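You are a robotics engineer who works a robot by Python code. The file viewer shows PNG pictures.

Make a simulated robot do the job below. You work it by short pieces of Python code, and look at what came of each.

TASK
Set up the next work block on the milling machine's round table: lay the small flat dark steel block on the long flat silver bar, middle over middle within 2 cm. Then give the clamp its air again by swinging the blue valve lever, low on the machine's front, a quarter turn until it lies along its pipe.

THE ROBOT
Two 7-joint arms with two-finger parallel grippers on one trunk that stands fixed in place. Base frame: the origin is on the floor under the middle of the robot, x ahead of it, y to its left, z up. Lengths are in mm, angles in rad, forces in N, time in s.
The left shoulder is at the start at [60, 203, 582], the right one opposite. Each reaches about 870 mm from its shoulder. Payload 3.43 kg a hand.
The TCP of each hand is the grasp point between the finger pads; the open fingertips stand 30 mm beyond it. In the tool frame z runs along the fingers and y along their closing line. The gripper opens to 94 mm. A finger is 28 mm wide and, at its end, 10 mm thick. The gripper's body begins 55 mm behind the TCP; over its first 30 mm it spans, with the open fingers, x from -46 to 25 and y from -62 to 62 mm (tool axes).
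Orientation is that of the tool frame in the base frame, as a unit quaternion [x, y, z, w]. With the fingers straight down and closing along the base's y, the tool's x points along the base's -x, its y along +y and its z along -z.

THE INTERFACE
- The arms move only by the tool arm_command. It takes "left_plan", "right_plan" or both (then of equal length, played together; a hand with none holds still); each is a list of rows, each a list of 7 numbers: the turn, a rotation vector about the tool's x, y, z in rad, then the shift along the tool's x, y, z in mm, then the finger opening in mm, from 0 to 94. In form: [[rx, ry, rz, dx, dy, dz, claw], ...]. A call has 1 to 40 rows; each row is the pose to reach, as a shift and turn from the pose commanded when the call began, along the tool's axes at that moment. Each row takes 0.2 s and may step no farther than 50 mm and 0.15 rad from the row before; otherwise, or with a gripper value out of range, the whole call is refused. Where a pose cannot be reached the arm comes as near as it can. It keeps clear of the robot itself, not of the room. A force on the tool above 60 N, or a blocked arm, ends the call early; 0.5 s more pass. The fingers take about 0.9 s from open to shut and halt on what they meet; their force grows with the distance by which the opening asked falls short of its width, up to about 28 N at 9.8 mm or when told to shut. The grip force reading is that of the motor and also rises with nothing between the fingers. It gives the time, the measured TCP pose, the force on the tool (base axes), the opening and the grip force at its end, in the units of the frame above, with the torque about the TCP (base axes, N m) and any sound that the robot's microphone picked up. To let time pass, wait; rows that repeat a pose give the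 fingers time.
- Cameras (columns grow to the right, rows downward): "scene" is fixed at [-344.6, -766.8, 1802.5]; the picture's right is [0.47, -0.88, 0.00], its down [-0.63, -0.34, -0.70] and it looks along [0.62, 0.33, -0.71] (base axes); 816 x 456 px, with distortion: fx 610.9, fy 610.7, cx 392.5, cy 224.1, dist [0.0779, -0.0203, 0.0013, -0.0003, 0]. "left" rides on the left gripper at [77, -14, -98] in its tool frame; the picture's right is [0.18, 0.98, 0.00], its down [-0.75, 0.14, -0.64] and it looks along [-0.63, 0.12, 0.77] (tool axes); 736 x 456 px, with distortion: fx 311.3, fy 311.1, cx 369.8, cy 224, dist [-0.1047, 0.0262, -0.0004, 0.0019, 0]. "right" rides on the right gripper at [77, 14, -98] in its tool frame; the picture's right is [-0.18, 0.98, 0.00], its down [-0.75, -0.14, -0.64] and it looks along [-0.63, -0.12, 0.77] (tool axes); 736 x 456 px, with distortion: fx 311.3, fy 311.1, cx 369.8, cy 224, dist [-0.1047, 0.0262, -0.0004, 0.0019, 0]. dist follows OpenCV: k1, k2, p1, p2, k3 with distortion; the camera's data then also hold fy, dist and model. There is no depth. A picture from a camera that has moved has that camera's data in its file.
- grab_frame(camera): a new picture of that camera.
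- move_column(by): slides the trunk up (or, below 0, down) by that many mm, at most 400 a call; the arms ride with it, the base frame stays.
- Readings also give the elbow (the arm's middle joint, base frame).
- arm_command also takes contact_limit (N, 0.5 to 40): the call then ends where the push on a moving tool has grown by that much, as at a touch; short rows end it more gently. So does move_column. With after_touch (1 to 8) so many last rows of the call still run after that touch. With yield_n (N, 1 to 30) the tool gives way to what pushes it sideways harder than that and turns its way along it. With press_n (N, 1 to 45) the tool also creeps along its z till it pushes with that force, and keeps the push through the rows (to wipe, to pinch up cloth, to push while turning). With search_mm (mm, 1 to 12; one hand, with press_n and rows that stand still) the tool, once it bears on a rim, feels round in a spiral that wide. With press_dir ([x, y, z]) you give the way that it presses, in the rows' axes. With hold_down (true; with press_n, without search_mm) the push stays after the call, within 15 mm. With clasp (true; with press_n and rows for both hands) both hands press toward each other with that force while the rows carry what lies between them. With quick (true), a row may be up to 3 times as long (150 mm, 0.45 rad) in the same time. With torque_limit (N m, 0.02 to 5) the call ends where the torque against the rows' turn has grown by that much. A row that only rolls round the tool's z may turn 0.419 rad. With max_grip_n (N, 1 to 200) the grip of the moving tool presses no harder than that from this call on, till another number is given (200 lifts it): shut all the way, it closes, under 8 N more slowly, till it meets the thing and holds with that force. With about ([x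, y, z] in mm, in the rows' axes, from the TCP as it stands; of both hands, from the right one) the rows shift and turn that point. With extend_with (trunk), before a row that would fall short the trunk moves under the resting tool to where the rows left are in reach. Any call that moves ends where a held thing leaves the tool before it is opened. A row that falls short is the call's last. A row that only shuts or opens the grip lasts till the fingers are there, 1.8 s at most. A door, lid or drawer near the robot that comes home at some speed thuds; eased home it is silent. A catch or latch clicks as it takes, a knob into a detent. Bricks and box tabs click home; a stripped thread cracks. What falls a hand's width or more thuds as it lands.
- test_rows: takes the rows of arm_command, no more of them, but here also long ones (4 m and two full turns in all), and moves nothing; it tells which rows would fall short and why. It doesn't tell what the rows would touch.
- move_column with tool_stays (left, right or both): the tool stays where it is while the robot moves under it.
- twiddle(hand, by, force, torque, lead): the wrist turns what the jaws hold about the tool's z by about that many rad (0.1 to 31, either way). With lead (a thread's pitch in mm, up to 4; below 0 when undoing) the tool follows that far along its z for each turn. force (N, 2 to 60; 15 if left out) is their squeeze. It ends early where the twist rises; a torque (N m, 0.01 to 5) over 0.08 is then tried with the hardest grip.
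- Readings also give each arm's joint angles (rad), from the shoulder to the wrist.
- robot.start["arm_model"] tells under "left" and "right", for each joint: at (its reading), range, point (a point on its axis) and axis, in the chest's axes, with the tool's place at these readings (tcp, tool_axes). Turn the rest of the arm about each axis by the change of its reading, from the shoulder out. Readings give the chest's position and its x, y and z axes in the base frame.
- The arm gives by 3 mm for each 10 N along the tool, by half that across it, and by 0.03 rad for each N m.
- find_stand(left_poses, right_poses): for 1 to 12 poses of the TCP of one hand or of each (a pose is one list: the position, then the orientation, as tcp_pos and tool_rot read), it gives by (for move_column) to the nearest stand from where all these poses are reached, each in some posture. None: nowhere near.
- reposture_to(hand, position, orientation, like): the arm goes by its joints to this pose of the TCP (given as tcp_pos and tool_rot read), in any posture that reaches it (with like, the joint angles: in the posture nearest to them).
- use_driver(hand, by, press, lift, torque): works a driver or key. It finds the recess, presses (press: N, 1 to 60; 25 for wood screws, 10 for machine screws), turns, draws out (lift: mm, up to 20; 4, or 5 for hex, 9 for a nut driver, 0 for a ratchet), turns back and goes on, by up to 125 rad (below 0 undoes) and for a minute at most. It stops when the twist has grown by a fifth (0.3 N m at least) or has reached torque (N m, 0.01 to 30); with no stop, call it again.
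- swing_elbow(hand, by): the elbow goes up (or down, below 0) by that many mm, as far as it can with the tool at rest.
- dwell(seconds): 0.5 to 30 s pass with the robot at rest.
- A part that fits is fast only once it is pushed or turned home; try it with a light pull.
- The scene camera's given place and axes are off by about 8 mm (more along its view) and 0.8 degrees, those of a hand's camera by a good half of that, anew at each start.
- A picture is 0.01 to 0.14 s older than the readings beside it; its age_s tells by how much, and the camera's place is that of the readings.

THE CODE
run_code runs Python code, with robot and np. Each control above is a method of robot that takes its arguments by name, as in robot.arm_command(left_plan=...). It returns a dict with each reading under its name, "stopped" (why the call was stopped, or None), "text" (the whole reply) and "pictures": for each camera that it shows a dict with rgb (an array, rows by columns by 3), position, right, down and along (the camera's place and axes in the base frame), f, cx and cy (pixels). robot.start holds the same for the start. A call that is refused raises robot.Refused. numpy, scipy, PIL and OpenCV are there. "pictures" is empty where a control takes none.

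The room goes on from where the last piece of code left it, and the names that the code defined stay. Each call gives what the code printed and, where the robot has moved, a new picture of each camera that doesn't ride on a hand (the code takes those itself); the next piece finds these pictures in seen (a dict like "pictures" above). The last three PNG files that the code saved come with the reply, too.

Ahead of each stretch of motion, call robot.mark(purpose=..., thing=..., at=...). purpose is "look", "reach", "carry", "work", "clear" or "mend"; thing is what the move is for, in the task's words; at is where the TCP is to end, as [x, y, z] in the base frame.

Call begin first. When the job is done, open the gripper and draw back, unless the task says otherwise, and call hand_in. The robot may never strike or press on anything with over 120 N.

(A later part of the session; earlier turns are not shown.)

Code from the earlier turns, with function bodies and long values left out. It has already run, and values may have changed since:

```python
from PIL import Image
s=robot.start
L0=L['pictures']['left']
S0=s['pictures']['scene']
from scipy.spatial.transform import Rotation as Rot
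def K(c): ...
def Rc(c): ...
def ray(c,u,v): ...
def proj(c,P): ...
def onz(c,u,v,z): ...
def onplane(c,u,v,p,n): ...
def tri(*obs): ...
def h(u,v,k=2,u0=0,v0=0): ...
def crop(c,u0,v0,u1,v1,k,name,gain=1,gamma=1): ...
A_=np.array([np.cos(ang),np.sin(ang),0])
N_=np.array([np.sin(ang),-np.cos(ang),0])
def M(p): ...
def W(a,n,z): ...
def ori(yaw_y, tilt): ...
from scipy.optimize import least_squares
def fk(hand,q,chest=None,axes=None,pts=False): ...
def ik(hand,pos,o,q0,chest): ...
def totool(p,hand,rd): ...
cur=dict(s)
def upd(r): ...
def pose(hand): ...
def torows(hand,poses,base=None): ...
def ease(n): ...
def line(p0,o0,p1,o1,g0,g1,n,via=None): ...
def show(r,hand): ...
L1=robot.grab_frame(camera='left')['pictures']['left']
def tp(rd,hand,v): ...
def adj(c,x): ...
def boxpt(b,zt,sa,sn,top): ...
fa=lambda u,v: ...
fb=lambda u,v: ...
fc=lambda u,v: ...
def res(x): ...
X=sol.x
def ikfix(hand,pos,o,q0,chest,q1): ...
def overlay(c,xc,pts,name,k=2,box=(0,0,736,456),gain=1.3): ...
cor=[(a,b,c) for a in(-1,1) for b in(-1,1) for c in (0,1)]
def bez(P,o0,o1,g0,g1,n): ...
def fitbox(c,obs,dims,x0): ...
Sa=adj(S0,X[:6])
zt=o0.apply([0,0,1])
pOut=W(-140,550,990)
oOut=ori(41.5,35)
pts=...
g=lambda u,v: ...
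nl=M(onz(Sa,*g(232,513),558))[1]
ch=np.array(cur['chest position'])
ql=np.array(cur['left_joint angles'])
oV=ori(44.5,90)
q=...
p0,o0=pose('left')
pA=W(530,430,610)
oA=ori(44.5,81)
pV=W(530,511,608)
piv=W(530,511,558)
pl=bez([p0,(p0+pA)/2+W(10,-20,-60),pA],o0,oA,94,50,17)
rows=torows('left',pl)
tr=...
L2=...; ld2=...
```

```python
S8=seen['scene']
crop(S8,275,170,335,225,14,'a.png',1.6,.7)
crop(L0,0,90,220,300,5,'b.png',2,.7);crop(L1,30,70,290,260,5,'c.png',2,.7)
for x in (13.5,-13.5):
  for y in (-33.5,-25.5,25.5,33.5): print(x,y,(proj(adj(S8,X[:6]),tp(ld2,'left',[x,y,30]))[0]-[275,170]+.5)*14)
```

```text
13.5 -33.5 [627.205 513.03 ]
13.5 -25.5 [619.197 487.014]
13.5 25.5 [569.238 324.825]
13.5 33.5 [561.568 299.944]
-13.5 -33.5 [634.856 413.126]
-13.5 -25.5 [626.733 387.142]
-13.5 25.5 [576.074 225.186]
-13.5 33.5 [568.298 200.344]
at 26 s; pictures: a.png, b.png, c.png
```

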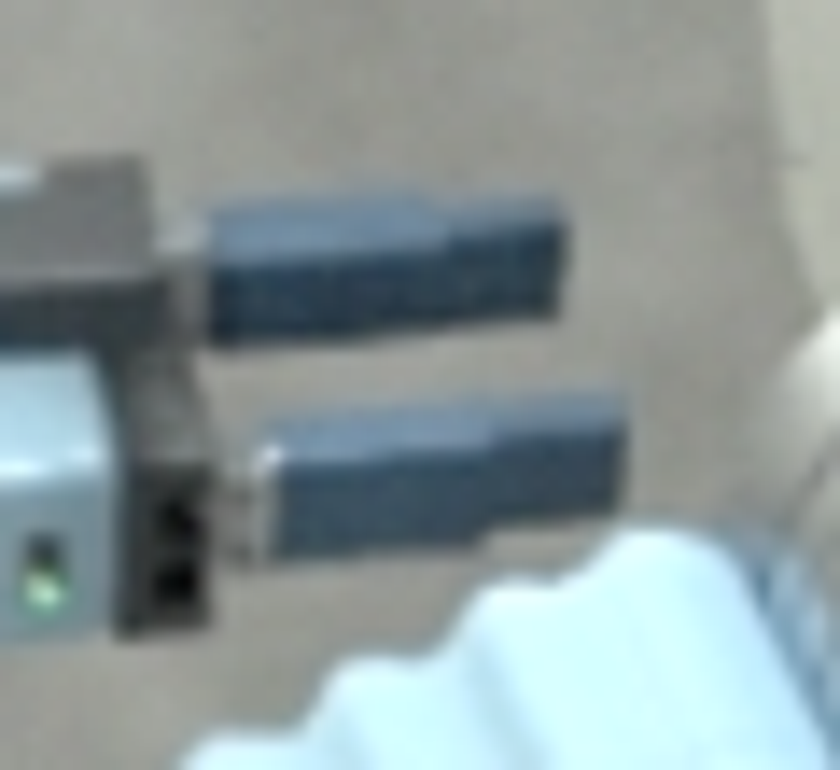

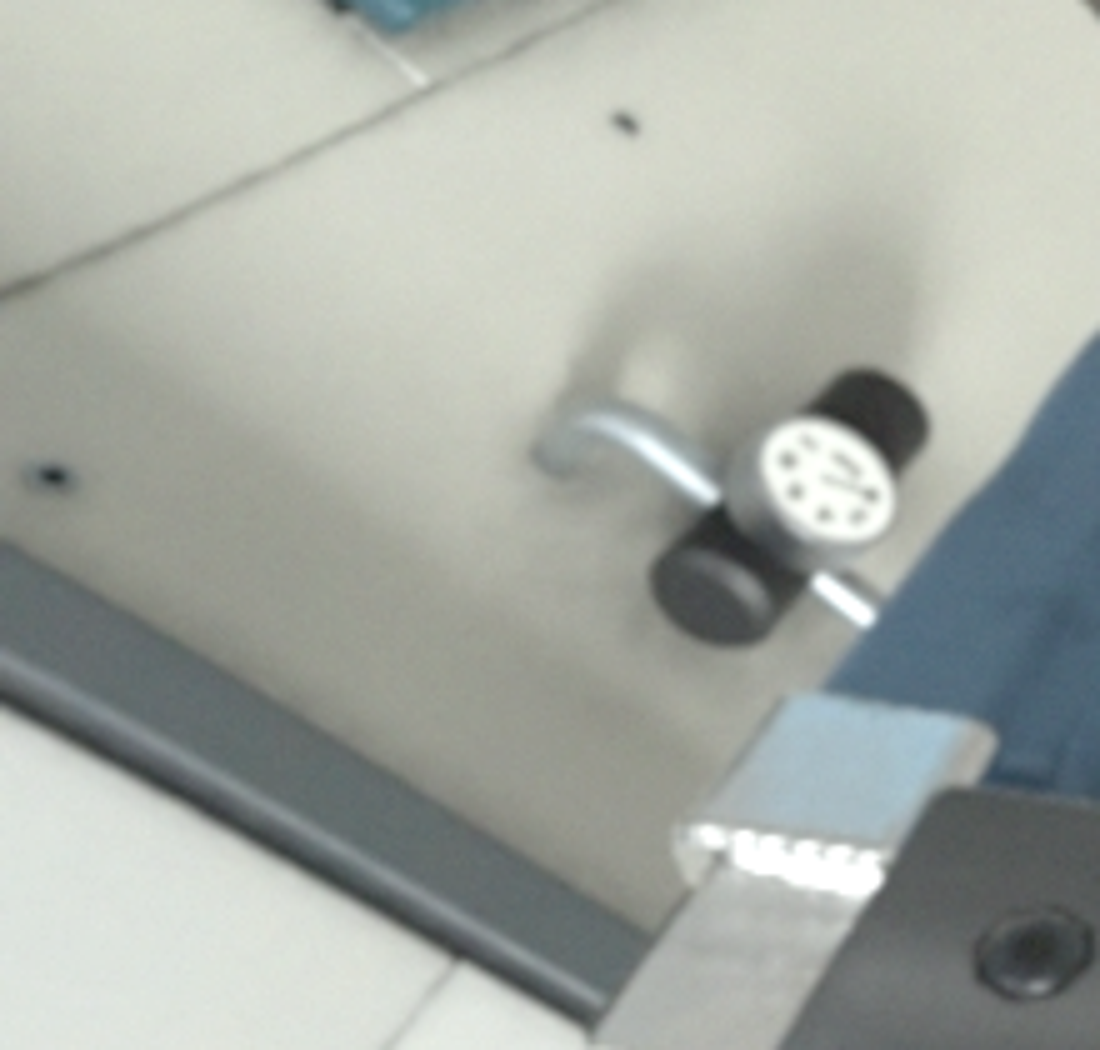

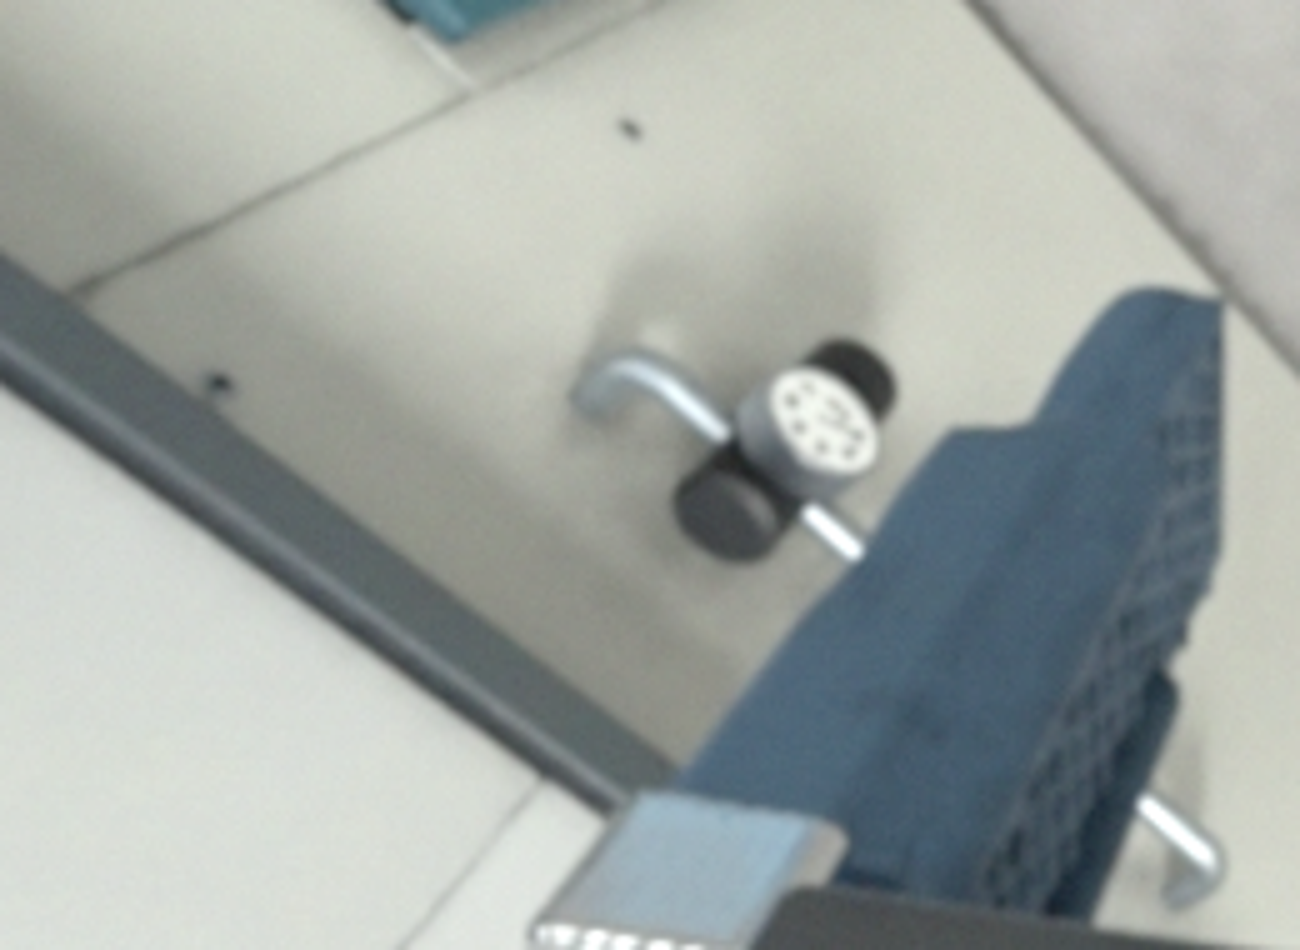

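```python
l0=lambda u,v:h(u,v,5,0,90);l1=lambda u,v:h(u,v,5,30,70);l2=lambda u,v:h(u,v,6,290,10)
sg_=lambda u,v:tuple(np.array(h(u,v,12,325,160))+[0.55,0.05])
FL=[(L0,s,(1,-1),h(549,260)),(L0,s,(-1,-1),h(549,360)),(L0,s,(1,1),h(949,334)),(L0,s,(-1,1),h(911,417)),(L2,ld2,(1,-1),l2(192,768)),(L2,ld2,(1,1),l2(860,889)),(L2,ld2,(-1,1),h(835,403))]
PT={'screw':[(L0,l0(52,476)),(L1,l1(218,383)),(L2,h(205,255))],'gauge':[(L0,l0(828,480)),(L1,l1(825,421)),(L2,h(393,52))],'zero':[(L0,l0(872,494)),(L1,l1(858,435)),(L2,h(433,33))]}
def resL(x):
    out=[];xc=x[:6]
    for c,rd,(sx,sy),uv in FL: out+=list((proj(adj(c,xc),tp(rd,'left',[sx*13.6,sy*rd['left_finger_gap']/2,30]))[0]-uv)/.6)
    for i,k in enumerate(PT):
        for c,uv in PT[k]: out+=list((proj(adj(c,xc),x[6+3*i:9+3*i])[0]-uv)/1.)
    return np.array(out+list(xc[:3]/4)+list(xc[3:]/.007))
so=least_squares(resL,np.r_[np.zeros(6),W(285,600,650),W(414,524,555),W(425,524,550)],x_scale='jac');XL=so.x[:6]
print(XL,[M(so.x[6+3*i:9+3*i]) for i in range(3)],so.fun.round(1))
La=adj(L2,XL);L1a=adj(L1,XL);L0a=adj(L0,XL)
for nm,a,b in [('tip far front',sg_(190,274),l2(464,962)),('tip near front',sg_(200,314),l2(339,942)),('butt near',sg_(226,572),l2(471,172))]:
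    P,e=tri((Sa,*a),(La,*b));print(nm,M(P),e)
P,e=tri((Sa,*sg_(333,485)),(La,*l2(517,287)));print('body',M(P),e)
P,e=tri((Sa,*sg_(208,150)),(La,*h(1090,193)),(L1a,*l1(1210,862)));print('bend far',M(P),e)
P,e=tri((Sa,*sg_(510,950)),(La,*h(292,33)),(L1a,*l1(625,365)),(L0a,*l0(598,417)));print('bend near',M(P),e)
for n in (528,531,534):
    print(n,[M(onplane(La,*l2(*uv),W(0,n,0),N_)).round(1) for uv in [(464,962),(339,942),(471,172),(624,200)]])
for n in (543,546):
    print('ridge',n,[M(onplane(La,*l2(*uv),W(0,n,0),N_)).round(1) for uv in [(273,236),(764,335)]])
print('floor',[M(onz(L0a,*h(*uv),0)) for uv in [(270,0),(505,255),(740,505)]])
print('rail',[M(onplane(La,*h(*uv),W(0,600,0),N_)) for uv in [(0,311),(150,333),(1470,548)]],[M(onplane(La,*h(*uv),W(0,580,0),N_)) for uv in [(0,404),(1470,619)]])
```

```text
[-2.688  0.034 -2.091  0.015 -0.006  0.007] [array([290.579, 595.44 , 659.344]), array([418.783, 523.707, 560.99 ]), array([430.859, 522.932, 554.392])] [ 4.9 -3.4  3.6 -0.9  6.5 -4.1  3.3  0.4 -4.   2.1 -6.4  1.1 -7.4  5.1  0.8  1.7 -0.9  0.3 -1.1 -0.4  0.7  0.6 -0.9 -0.9  0.1  0.   0.4  0.5 -0.6
 -0.9  0.1  0.  -0.7  0.  -0.5  2.1 -0.9  1. ]
tip far front [532.634 530.718 633.862] [0.9, 0.9]
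tip near front [517.615 529.784 633.901] [0.6, 0.6]
butt near [516.919 530.267 550.197] [1.3, 1.3]
body [525.864 560.415 561.787] [0.4, 0.4]
bend far [660.748 561.709 561.139] [2.3, 1.7, 3.2]
bend near [361.772 564.301 562.713] [3.0, 2.8, 1.8, 2.2]
528 [array([533. , 528. , 633.5]), array([518. , 528. , 633.7]), array([517.8, 528. , 551.1]), array([533.2, 528. , 550.7])]
531 [array([533.3, 531. , 634.7]), array([518.1, 531. , 634.9]), array([517.9, 531. , 551.1]), array([533.5, 531. , 550.7])]
534 [array([533.6, 534. , 635.9]), array([518.1, 534. , 636.1]), array([517.9, 534. , 551.1]), array([533.7, 534. , 550.7])]
ridge 543 [array([498.5, 543. , 561.1]), array([552.8, 543. , 560.7])]
ridge 546 [array([498.3, 546. , 561.3]), array([553.3, 546. , 560.8])]
floor [array([ 64.815, 653.714,   0.   ]), array([506.649, 653.255,  -0.   ]), array([1201.942,  650.53 ,    0.   ])]
rail [array([175.071, 600.   , 707.599]), array([248.814, 600.   , 706.839]), array([1068.227,  600.   ,  713.037])] [array([176.321, 580.   , 749.696]), array([1089.839,  580.   ,  759.248])]
at 26 s; pictures: none, as the robot has not moved
```

```python
gf=robot.grab_frame(camera='left');print(gf['text'][:600]);print(gf['pictures']['left']['position'],L2['position'])
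# tool pose from the camera pose
oL0=Rot.from_quat(s['left_tool_rot']);camT=oL0.inv().apply(L0['position']-np.array(s['left_tcp_pos']));camR=Rc(L0)@oL0.as_matrix()
print(camT)
def toolfromcam(c):
    o=Rot.from_matrix(Rc(c).T@camR);return c['position']-o.apply(camT),o
p,o=toolfromcam(L2);print(M(p),o.as_quat(),M(ld2['left_tcp_pos']))
ld2b=dict(ld2);ld2b['left_tcp_pos']=p;ld2b['left_tool_rot']=o.as_quat()
FL=[(c,ld2b if c is L2 else rd,a,b) for c,rd,a,b in FL]
so=least_squares(resL,so.x,x_scale='jac');XL=so.x[:6]
print(XL,[M(so.x[6+3*i:9+3*i]) for i in range(3)],so.fun.round(1))
La=adj(L2,XL);L1a=adj(L1,XL);L0a=adj(L0,XL)
for dx in (0,-.55):
  sg2=lambda u,v:tuple(np.array(sg_(u,v))+[dx,0])
  for nm,a,b in [('tip far front',sg2(190,274),l2(464,962)),('tip near front',sg2(200,314),l2(339,942)),('butt near',sg2(226,572),l2(471,172)),('body',sg2(333,485),l2(517,287))]:
    P,e=tri((Sa,*a),(La,*b));print(nm,M(P),e)
P,e=tri((Sa,*sg_(208,150)),(La,*h(1090,193)),(L1a,*l1(1210,862)));print('bend far',M(P),e)
P,e=tri((Sa,*sg_(510,950)),(La,*h(292,33)),(L1a,*l1(625,365)),(L0a,*l0(598,417)));print('bend near',M(P),e)
print('ridge',[M(onplane(La,*l2(*uv),W(0,545,0),N_)).round(1) for uv in [(273,236),(764,335)]])
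print('floor',[M(onz(L0a,*h(*uv),0)) for uv in [(270,0),(505,255),(740,505)]])
for x,y in ((13.5,25.5),(-13.5,25.5),(13.5,-33.5)): print(x,y,(proj(adj(S8,X[:6]),tp(ld2b,'left',[x,y,30]))[0]-[275,170]+.5)*14)
```

```text
taken
[593.3 132.5 551.8] [593.3 132.5 551.8]
[ 74.995 -15.1   -97.25 ]
[530.716 429.11  610.799] [ 0.295  0.7   -0.252  0.599] [528.083 428.935 612.5  ]
[ 0.678 -0.504 -2.86   0.015  0.007  0.009] [array([284.7  , 599.368, 660.662]), array([415.474, 530.301, 560.027]), array([427.922, 529.934, 553.217])] [ 0.6 -0.7  0.4  0.7  1.5 -2.5 -0.7  1.8  1.6 -0.5 -1.2 -1.2 -2.4  2.7  0.7  0.6 -0.9 -0.4 -0.2 -0.   0.6  0.8 -0.7 -0.5 -0.1 -0.1  0.4  0.8 -0.3
 -0.3 -0.2 -0.1  0.2 -0.1 -0.7  2.2  1.   1.3]
tip far front [532.979 530.819 633.45 ] [0.8, 0.8]
tip near front [517.937 529.881 633.486] [0.5, 0.5]
butt near [517.633 530.406 549.433] [1.3, 1.3]
body [526.242 560.518 561.24 ] [0.2, 0.2]
tip far front [533.14  529.434 633.218] [0.4, 0.4]
tip near front [518.17  528.489 633.222] [0.2, 0.2]
butt near [517.739 528.815 549.553] [1.1, 1.1]
body [526.327 558.932 561.319] [0.0, 0.0]
bend far [658.619 563.093 562.491] [3.2, 1.5, 4.1]
bend near [358.234 566.399 564.368] [5.5, 5.0, 3.6, 3.3]
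ridge [array([498.8, 545. , 560.4]), array([553.6, 545. , 560.2])]
floor [array([ 54.53 , 661.775,   0.   ]), array([499.453, 663.029,   0.   ]), array([1195.131,  662.977,    0.   ])]
13.5 25.5 [568.294 322.357]
-13.5 25.5 [575.358 223.046]
13.5 -33.5 [625.923 510.708]
at 26 s; pictures: none, as the robot has not moved
```

```python
camT=np.array([77,-14,-98.])
def rdcam(c,gap):
    p,o=toolfromcam(c);return {'left_tcp_pos':p,'left_tool_rot':o.as_quat(),'left_finger_gap':gap}
FL=[(c,rdcam(c,rd['left_finger_gap']),a,b) for c,rd,a,b in FL]
so=least_squares(resL,so.x,x_scale='jac');XL=so.x[:6];La=adj(L2,XL)
print(XL,[M(so.x[6+3*i:9+3*i]) for i in range(3)],np.abs(so.fun).max())
lev=np.array([M(onplane(La,*l2(*uv),W(0,530,0),N_)) for uv in [(464,962),(339,942),(471,172),(624,200)]]);print(lev)
rid=np.array([M(onplane(La,*l2(*uv),W(0,545,0),N_)) for uv in [(273,236),(764,335)]]);print(rid)
p0,o0=toolfromcam(L2);print('tool',M(p0))
aV,zV=lev[:,0].mean(),rid[:,2].mean()
pV=W(aV,513,zV+55);print(M(pV))
pl=bez([p0,pV-N_*35,pV],o0,oV,50,38,7)+[(pV,oV,0)]
rows=torows('left',pl,base=(p0,o0));tr=robot.test_rows(left_plan=rows);print(tr['text'])
if 'every row' in tr['text'] and abs(aV-526)<3 and abs(zV-560.5)<3:
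    r=upd(robot.arm_command(left_plan=rows,max_grip_n=20));show(r,'left');print(r['text'])
    L3=robot.grab_frame(camera='left')['pictures']['left'];ld3=dict(cur);print(M(toolfromcam(L3)[0]))
    crop(L3,0,0,736,456,2,'a.png',1.6,.8);crop(L3,280,0,480,200,6,'b.png',1.8,.7)
```

```text
[-0.837  0.598 -1.13   0.014  0.006  0.008] [array([285.516, 598.349, 661.292]), array([415.417, 529.225, 561.621]), array([427.761, 528.812, 554.883])] 2.7480959973277663
[[532.307 530.    635.108]
 [517.192 530.    635.258]
 [517.444 530.    552.069]
 [532.915 530.    551.694]]
[[497.816 545.    562.045]
 [552.352 545.    561.899]]
tool [529.611 430.158 612.664]
[524.964 513.    616.972]
every row is in reach
t 28.5 stopped None tcp [732.3, 3.2, 615.4] M [524.6 511.  615.4] F [-2.8, 1.5, -0.2] Mo [0.09, 0.14, 0.0] gap 15.8 grip 17.6 q [0.641, 1.552, 1.295, 1.489, -0.23, -0.08, -1.529]
t: 28.5
left_tcp_pos: [732.3, 3.2, 615.4]
left_tool_rot: [0.273, 0.655, -0.272, 0.65]
left_wrist_force: [-2.8, 1.5, -0.2]
left_moment: [0.09, 0.14, 0.0]
left_finger_gap: 15.8
left_grip_force: 17.6
left_joint angles: [0.641, 1.552, 1.295, 1.489, -0.23, -0.08, -1.529]
left_elbow: [356.0, 366.7, 628.4]
right_tcp_pos: [286.1, -488.6, 989.3]
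right_tool_rot: [0.392, 0.869, -0.125, 0.276]
right_wrist_force: [-0.1, 1.1, -0.6]
right_moment: [0.05, -0.02, 0.02]
right_finger_gap: 80.3
right_grip_force: 0.0
right_joint angles: [0.862, -0.492, 0.271, 1.534, -0.269, 1.267, 0.173]
right_elbow: [-20.2, -213.0, 1027.9]
left joints allow a turn about the tool's z of: [4.538, -6.283]
trunk travel left (down, up): [-247.0, 3.0]
chest position: [2.3, 0.1, 691.6]
chest axes: [[1.0, 0.0, -0.002], [0.0, 1.0, 0.0002], [0.002, -0.0002, 1.0]]
[525.167 513.964 615.807]
at 29 s; pictures: scene, a.png, b.png
```

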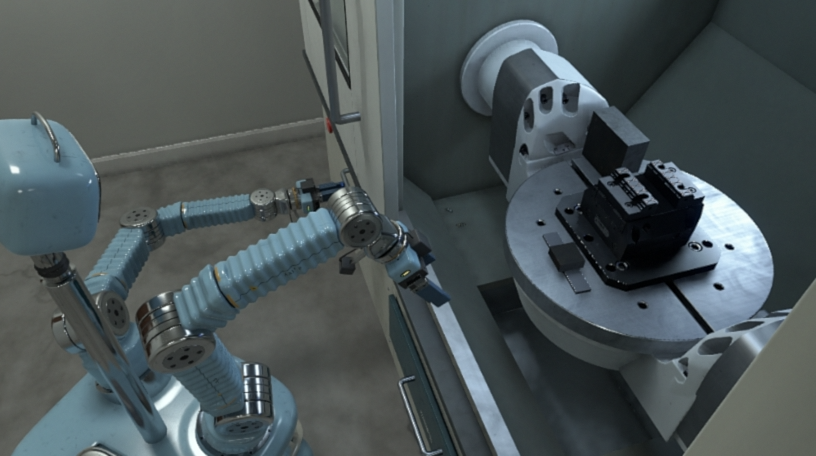

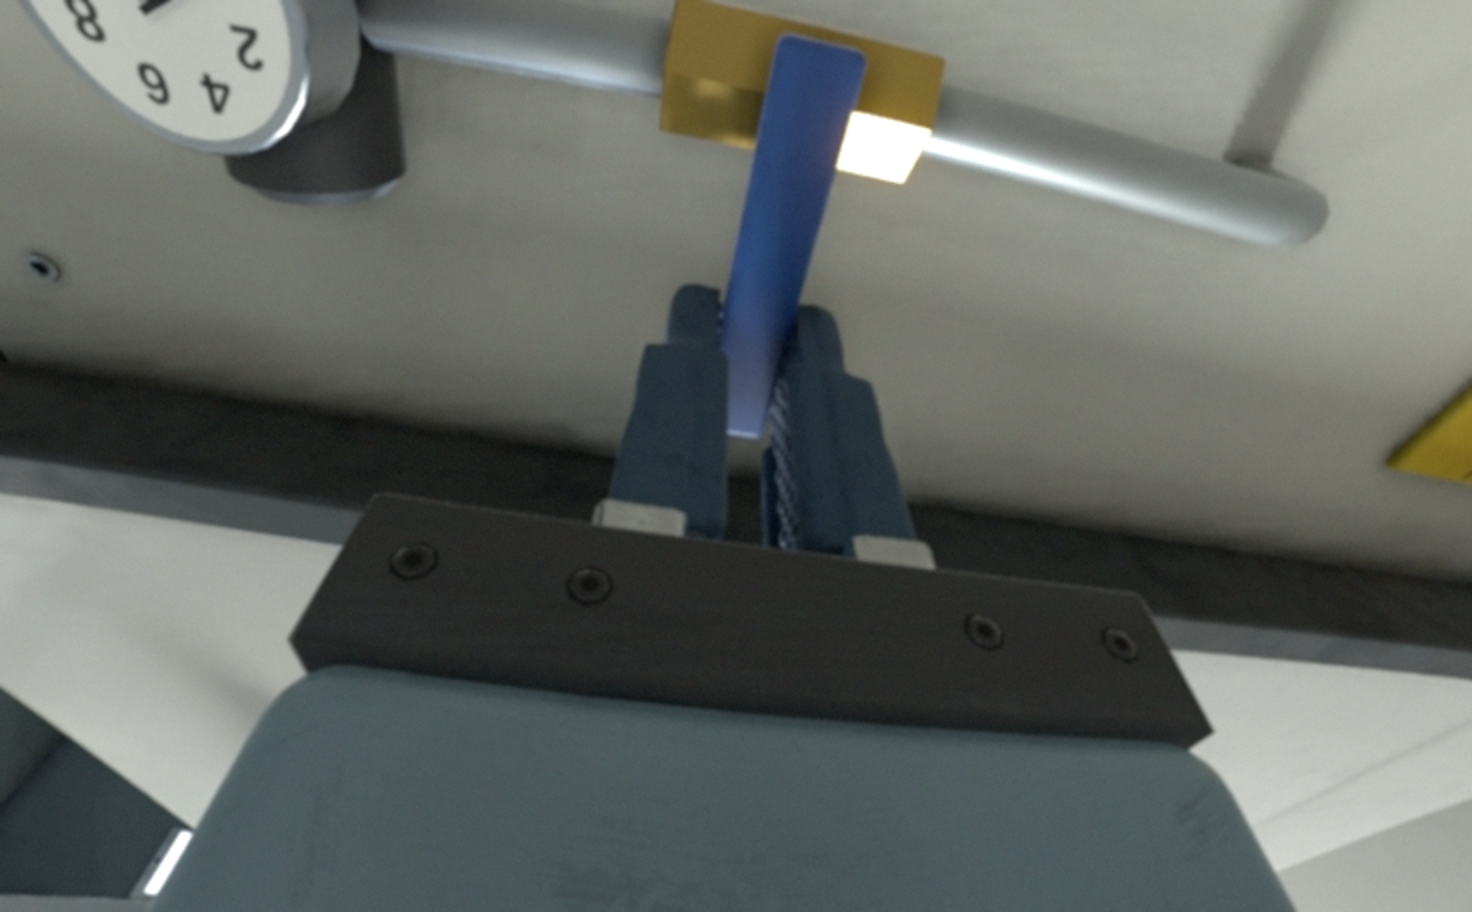

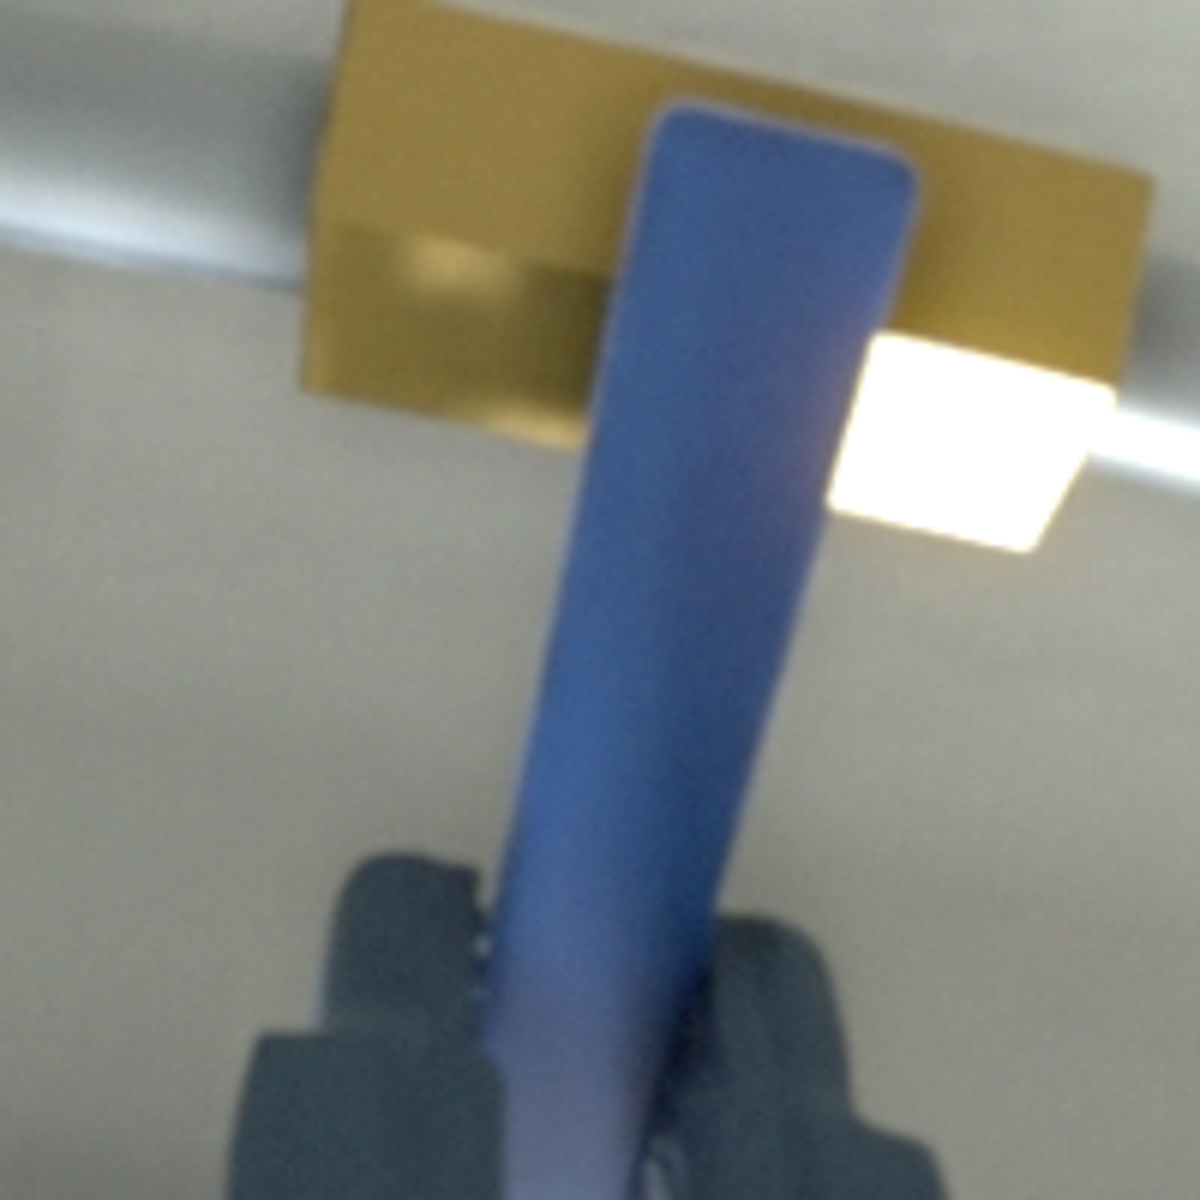

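```python
l3=lambda u,v:h(u,v,6,280,0);Lb=adj(L3,XL);p0,o0=toolfromcam(L3)
T=lambda P:o0.inv().apply(P-p0)
for nm,a,b in [('ridge near',l2(273,236),l3(314,218)),('ridge far',l2(764,337),l3(1116,390)),('butt near',l2(471,170),l3(655,92)),('butt far',l2(624,198),l3(930,155)),('tip far',l2(464,962),h(760,438)),('up near',l2(263,362),l3(302,391)),('up far',l2(732,457),l3(1033,552))]:
    P,e=tri((La,*a),(Lb,*b));print(nm,M(P),T(P),e)
print([T(onplane(Lb,*l3(*uv),W(0,545,0),N_)) for uv in [(314,218),(1116,390)]])
print([T(onplane(Lb,*l3(*uv),W(0,530,0),N_)) for uv in [(655,92),(930,155)]])
print('axis in tool',o0.inv().apply(N_))
axT=o0.inv().apply(N_)
th=np.r_[0.03,0.07,np.linspace(0.14,1.5,14),1.545,1.571]
rows=[[float(x) for x in (*(-axT*t),0,0,0,0)] for t in th]
print(robot.test_rows(left_plan=rows,about=[54,0,20])['text'])
```

```text
ridge near [497.438 556.786 562.616] [ 52.841 -27.976  43.094] [0.5, 0.5]
ridge far [553.752 552.011 562.183] [53.455 28.348 38.459] [0.3, 0.3]
butt near [518.386 556.876 551.464] [64.048 -7.059 43.307] [0.8, 0.8]
butt far [534.573 542.852 550.7  ] [64.946  9.16  29.327] [1.0, 1.0]
tip far [533.092 537.28  637.943] [-22.263   7.928  23.193] [0.2, 0.2]
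up near [496.909 571.808 577.654] [ 37.705 -28.501  58.018] [0.3, 0.3]
up far [555.287 563.457 576.827] [38.743 29.894 49.815] [0.3, 0.3]
[array([ 54.818, -26.405,  31.325]), array([54.879, 26.329, 31.452])]
[array([66.858, -7.973, 16.446]), array([66.873,  7.315, 16.483])]
axis in tool [-0.006 -0.002  1.   ]
every row is in reach
at 29 s; pictures: scene
```

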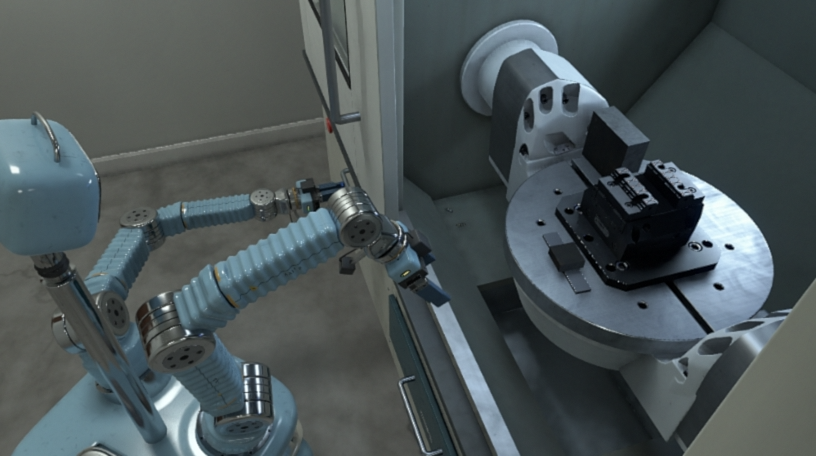

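```python
pEnd=p0+o0.apply([54.2,54.2,0])
robot.mark(purpose='work',thing='blue valve lever',at=[float(x) for x in pEnd])
pL3,oL3=p0,o0
r=upd(robot.arm_command(left_plan=rows,about=[54.2,0,24],contact_limit=18));show(r,'left');print(r['text'][:420], [k for k in r if 'sound' in k])
L4=robot.grab_frame(camera='left')['pictures']['left'];p,o=toolfromcam(L4);print(M(p),np.degrees((oL3.inv()*o).as_rotvec()))
crop(L4,0,0,736,456,2,'a.png',1.6,.8)
```

```text
t 30.1 stopped stopped in row 5 (left hand): the force on the tool changed by as much as was asked; the commanded pose now lies on the row's line, as far along as the tool got tcp [733.7, 3.2, 614.8] M [525.6 512.  614.8] F [-1.0, -2.3, -0.1] Mo [0.21, -0.33, -0.02] gap 19.4 grip 15.9 q [0.641, 1.559, 1.302, 1.47, -0.182, -0.04, -1.464]
t: 30.1
left_tcp_pos: [733.7, 3.2, 614.8]
left_tool_rot: [0.241, 0.667, -0.317, 0.629]
left_wrist_force: [-1.0, -2.3, -0.1]
left_moment: [0.21, -0.33, -0.02]
left_finger_gap: 19.4
left_grip_force: 15.9
left_joint angles: [0.641, 1.559, 1.302, 1.47, -0.182, -0.04, -1.464]
left_elbow: [357.9, 365.5, 628.8]
right_tcp_pos: [286.5, -488.7, 989.1]
right_tool_rot: [0.392, 0.869, -0.125, 0.276]
right_wrist_force: [-0.6, -0.6 []
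[525.144 513.861 614.777] [ 1.314  0.024 -6.903]
at 30 s; pictures: scene, a.png
```

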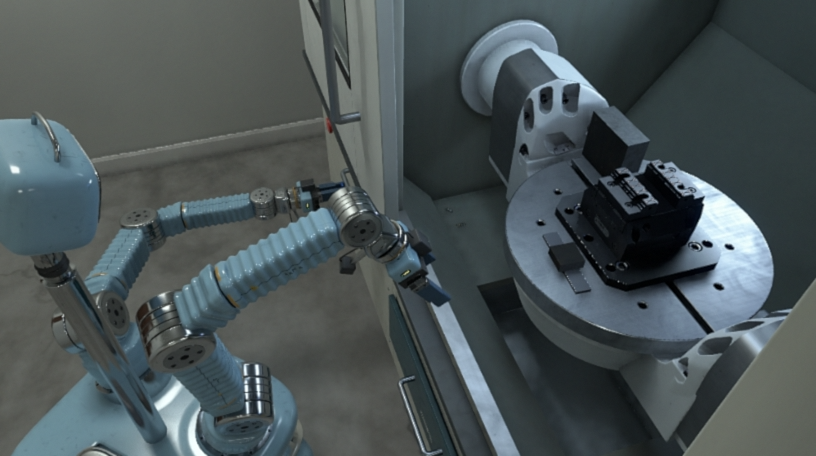

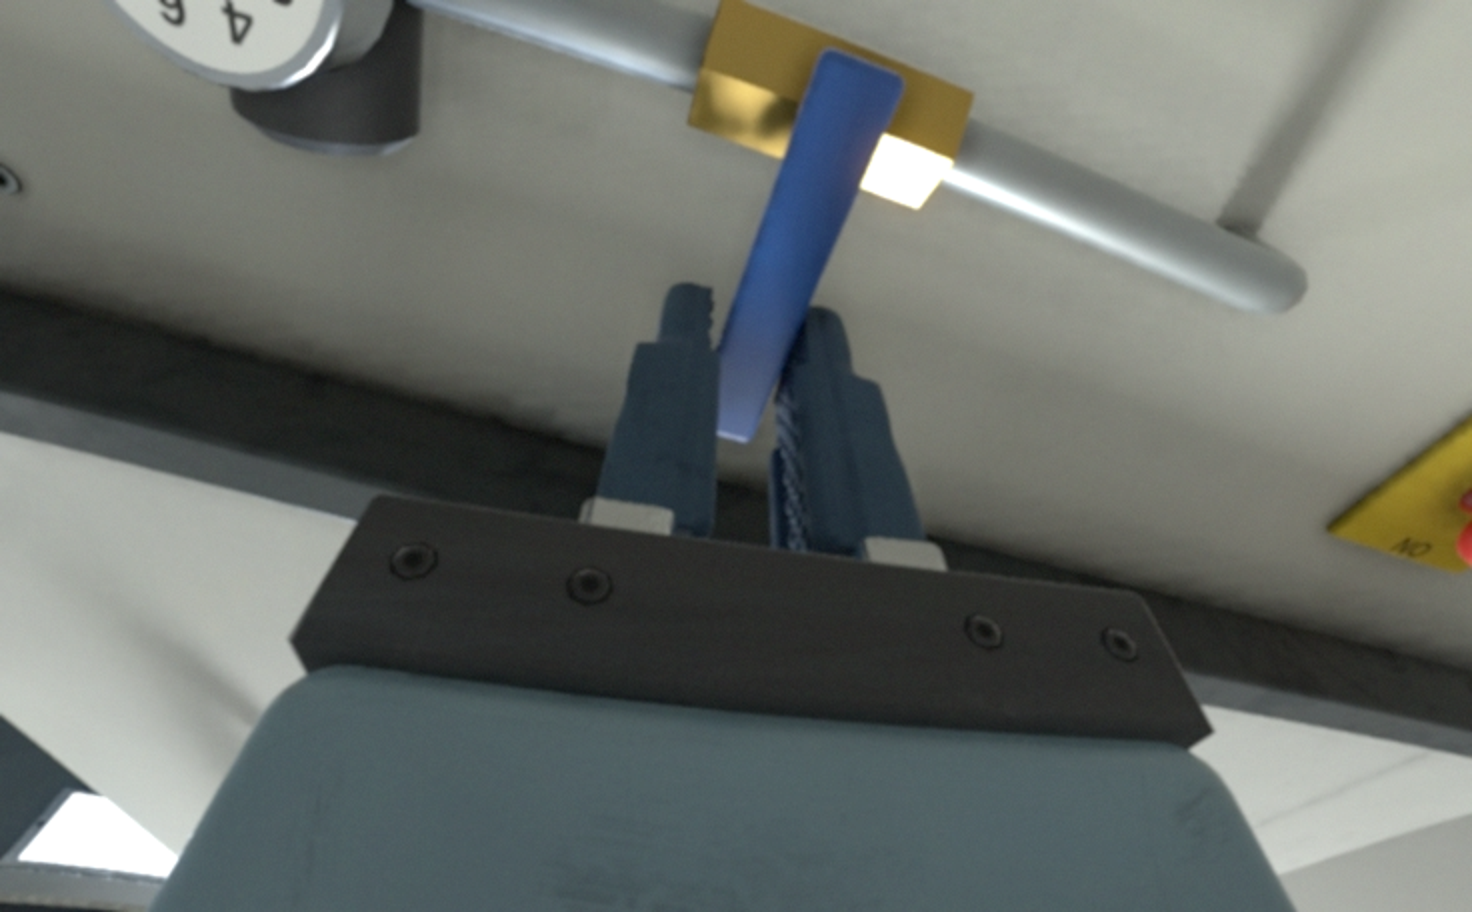

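```python
pa,Ra_=fk('left',np.array(ld3['left_joint angles']),ch);pb,Rb_=fk('left',np.array(cur['left_joint angles']),ch)
print('fk change',Ra_.T@(pb-pa),np.degrees(Rot.from_matrix(Ra_.T@Rb_).as_rotvec()))
pivW=pL3+oL3.apply([54.2,0,0])
def arcpose(t,gp=0): Rr=Rot.from_rotvec(N_*t);return (pivW+Rr.apply(pL3-pivW),Rr*oL3,gp)
base=(pL3+oL3.apply([0.4,4.5,0]),arcpose(np.radians(-7.2))[1])
th=np.r_[-0.06,0.0,0.05,np.linspace(0.13,1.49,14),1.54,1.571]
rows=torows('left',[arcpose(t) for t in th],base=base)
tr=robot.test_rows(left_plan=rows);print(tr['text'])
if 'every row' in tr['text']:
    robot.mark(purpose='work',thing='blue valve lever',at=[float(x) for x in arcpose(1.571)[0]])
    r=upd(robot.arm_command(left_plan=rows,contact_limit=18));show(r,'left');print(r['text'])
    L5=robot.grab_frame(camera='left')['pictures']['left'];p,o=toolfromcam(L5);print(M(p),M(arcpose(1.571)[0]),np.degrees((oL3.inv()*o).as_rotvec()))
    crop(L5,0,0,736,456,2,'a.png',1.6,.8)
```

```text
fk change [1.508 0.633 0.325] [ 1.251  0.127 -6.899]
every row is in reach
t 34.6 stopped None tcp [694.8, -35.5, 561.0] M [470.7 512.3 561. ] F [7.9, 2.7, 0.4] Mo [-0.22, 0.26, 0.1] gap 15.6 grip 16.4 q [0.55, 1.445, 0.972, 1.597, -0.908, -0.4, -2.248]
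t: 34.6
left_tcp_pos: [694.8, -35.5, 561.0]
left_tool_rot: [0.65, 0.275, 0.262, 0.658]
left_wrist_force: [7.9, 2.7, 0.4]
left_moment: [-0.22, 0.26, 0.1]
left_finger_gap: 15.6
left_grip_force: 16.4
left_joint angles: [0.55, 1.445, 0.972, 1.597, -0.908, -0.4, -2.248]
left_elbow: [367.1, 353.3, 659.8]
right_tcp_pos: [286.5, -488.5, 989.3]
right_tool_rot: [0.391, 0.869, -0.124, 0.276]
right_wrist_force: [0.4, -0.2, 0.0]
right_moment: [0.03, 0.0, -0.04]
right_finger_gap: 80.3
right_grip_force: 0.1
right_joint angles: [0.86, -0.49, 0.271, 1.525, -0.269, 1.274, 0.171]
right_elbow: [-18.1, -216.2, 1025.4]
left joints allow a turn about the tool's z of: [2.793, -6.283]
trunk travel left (down, up): [-247.0, 3.0]
chest position: [1.6, -0.5, 689.3]
chest axes: [[1.0, 0.0001, -0.0028], [-0.0001, 1.0, 0.0001], [0.0028, -0.0001, 1.0]]
[469.831 514.329 560.635] [471.115 513.964 561.452] [-0.44  -0.439 88.947]
at 35 s; pictures: scene, a.png
```

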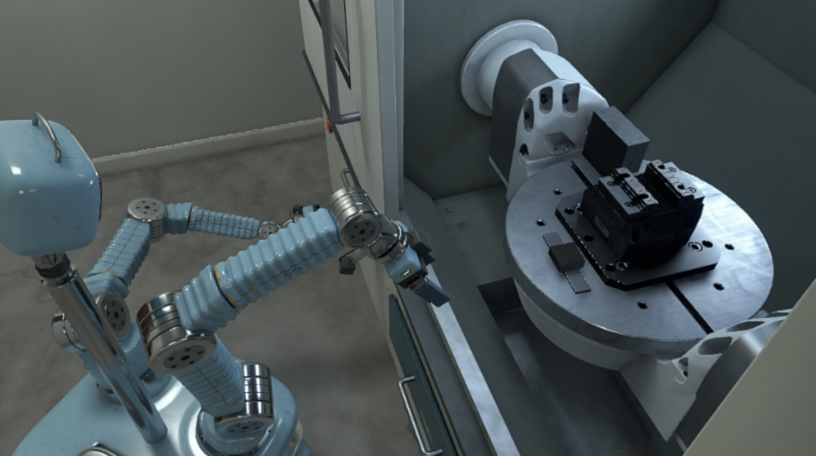

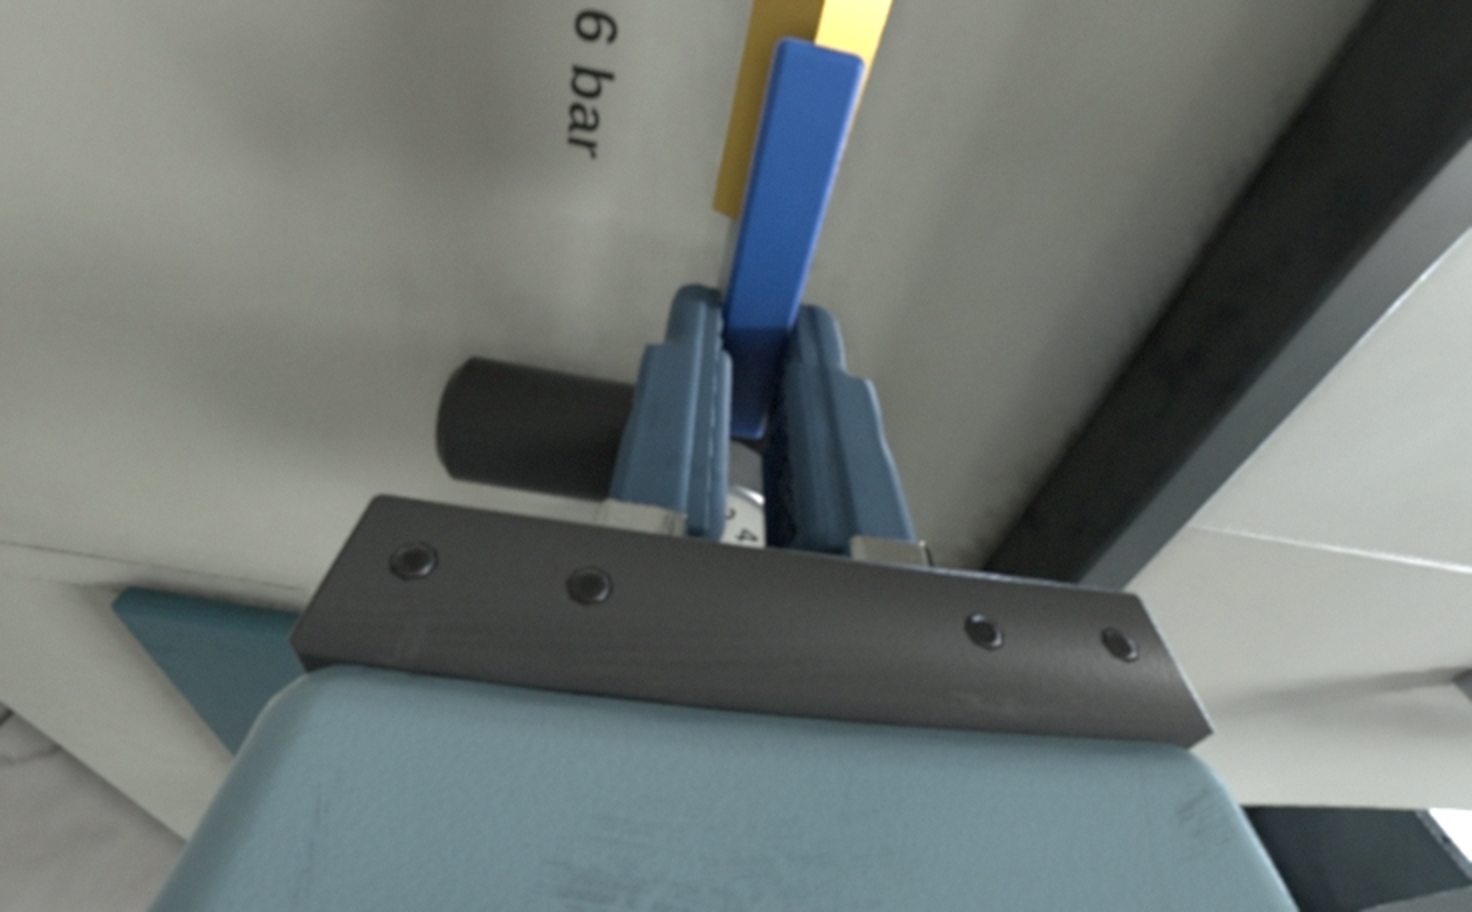

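```python
Lc=adj(L5,XL)
e=[M(onplane(Lc,*h(*uv),W(0,534,0),N_)) for uv in [(776,52),(727,300),(863,68),(799,308)]];print(e)
angs=[np.degrees(np.arctan2(e[i+1][2]-e[i][2],e[i][0]-e[i+1][0])) for i in (0,2)];print(angs)
if abs(np.mean(angs))<2.5:
    p0,o0=toolfromcam(L5);p1=p0+A_*3;pB=p1-N_*135
    pl=[(p1,o0,30),(p1,o0,40)]+line(p1,o0,pB,o0,45,80,7)
    rows=torows('left',pl,base=(p0,o0));tr=robot.test_rows(left_plan=rows);print(tr['text'])
    if 'every row' in tr['text']:
        robot.mark(purpose='clear',thing='blue valve lever',at=[float(x) for x in pB])
        r=upd(robot.arm_command(left_plan=rows));show(r,'left')
        L6=robot.grab_frame(camera='left')['pictures']['left'];crop(L6,0,0,736,456,2,'a.png',1.6,.8)
        crop(L6,290,0,490,280,4,'b.png',1.6,.8);Image.open('b.png').rotate(90,expand=True).save('b.png')
        S9=robot.grab_frame(camera='scene')['pictures']['scene'];overlay(S9,X[:6],pts,'c.png',9,(498,195,613,305))
```

```text
[array([533.103, 534.   , 552.338]), array([485.998, 534.   , 553.255]), array([533.884, 534.   , 567.329]), array([487.32 , 534.   , 568.543])]
[np.float64(1.1151752054653647), np.float64(1.4935131219382372)]
every row is in reach
t 36.8 stopped None tcp [599.5, 62.6, 560.2] M [471.5 375.5 560.2] F [-0.2, 0.6, -0.6] Mo [0.0, -0.01, -0.02] gap 80.0 grip 0.0 q [0.913, 1.316, 0.976, 1.998, -1.026, -0.445, -2.253]
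at 37 s; pictures: scene, a.png, b.png, c.png
```

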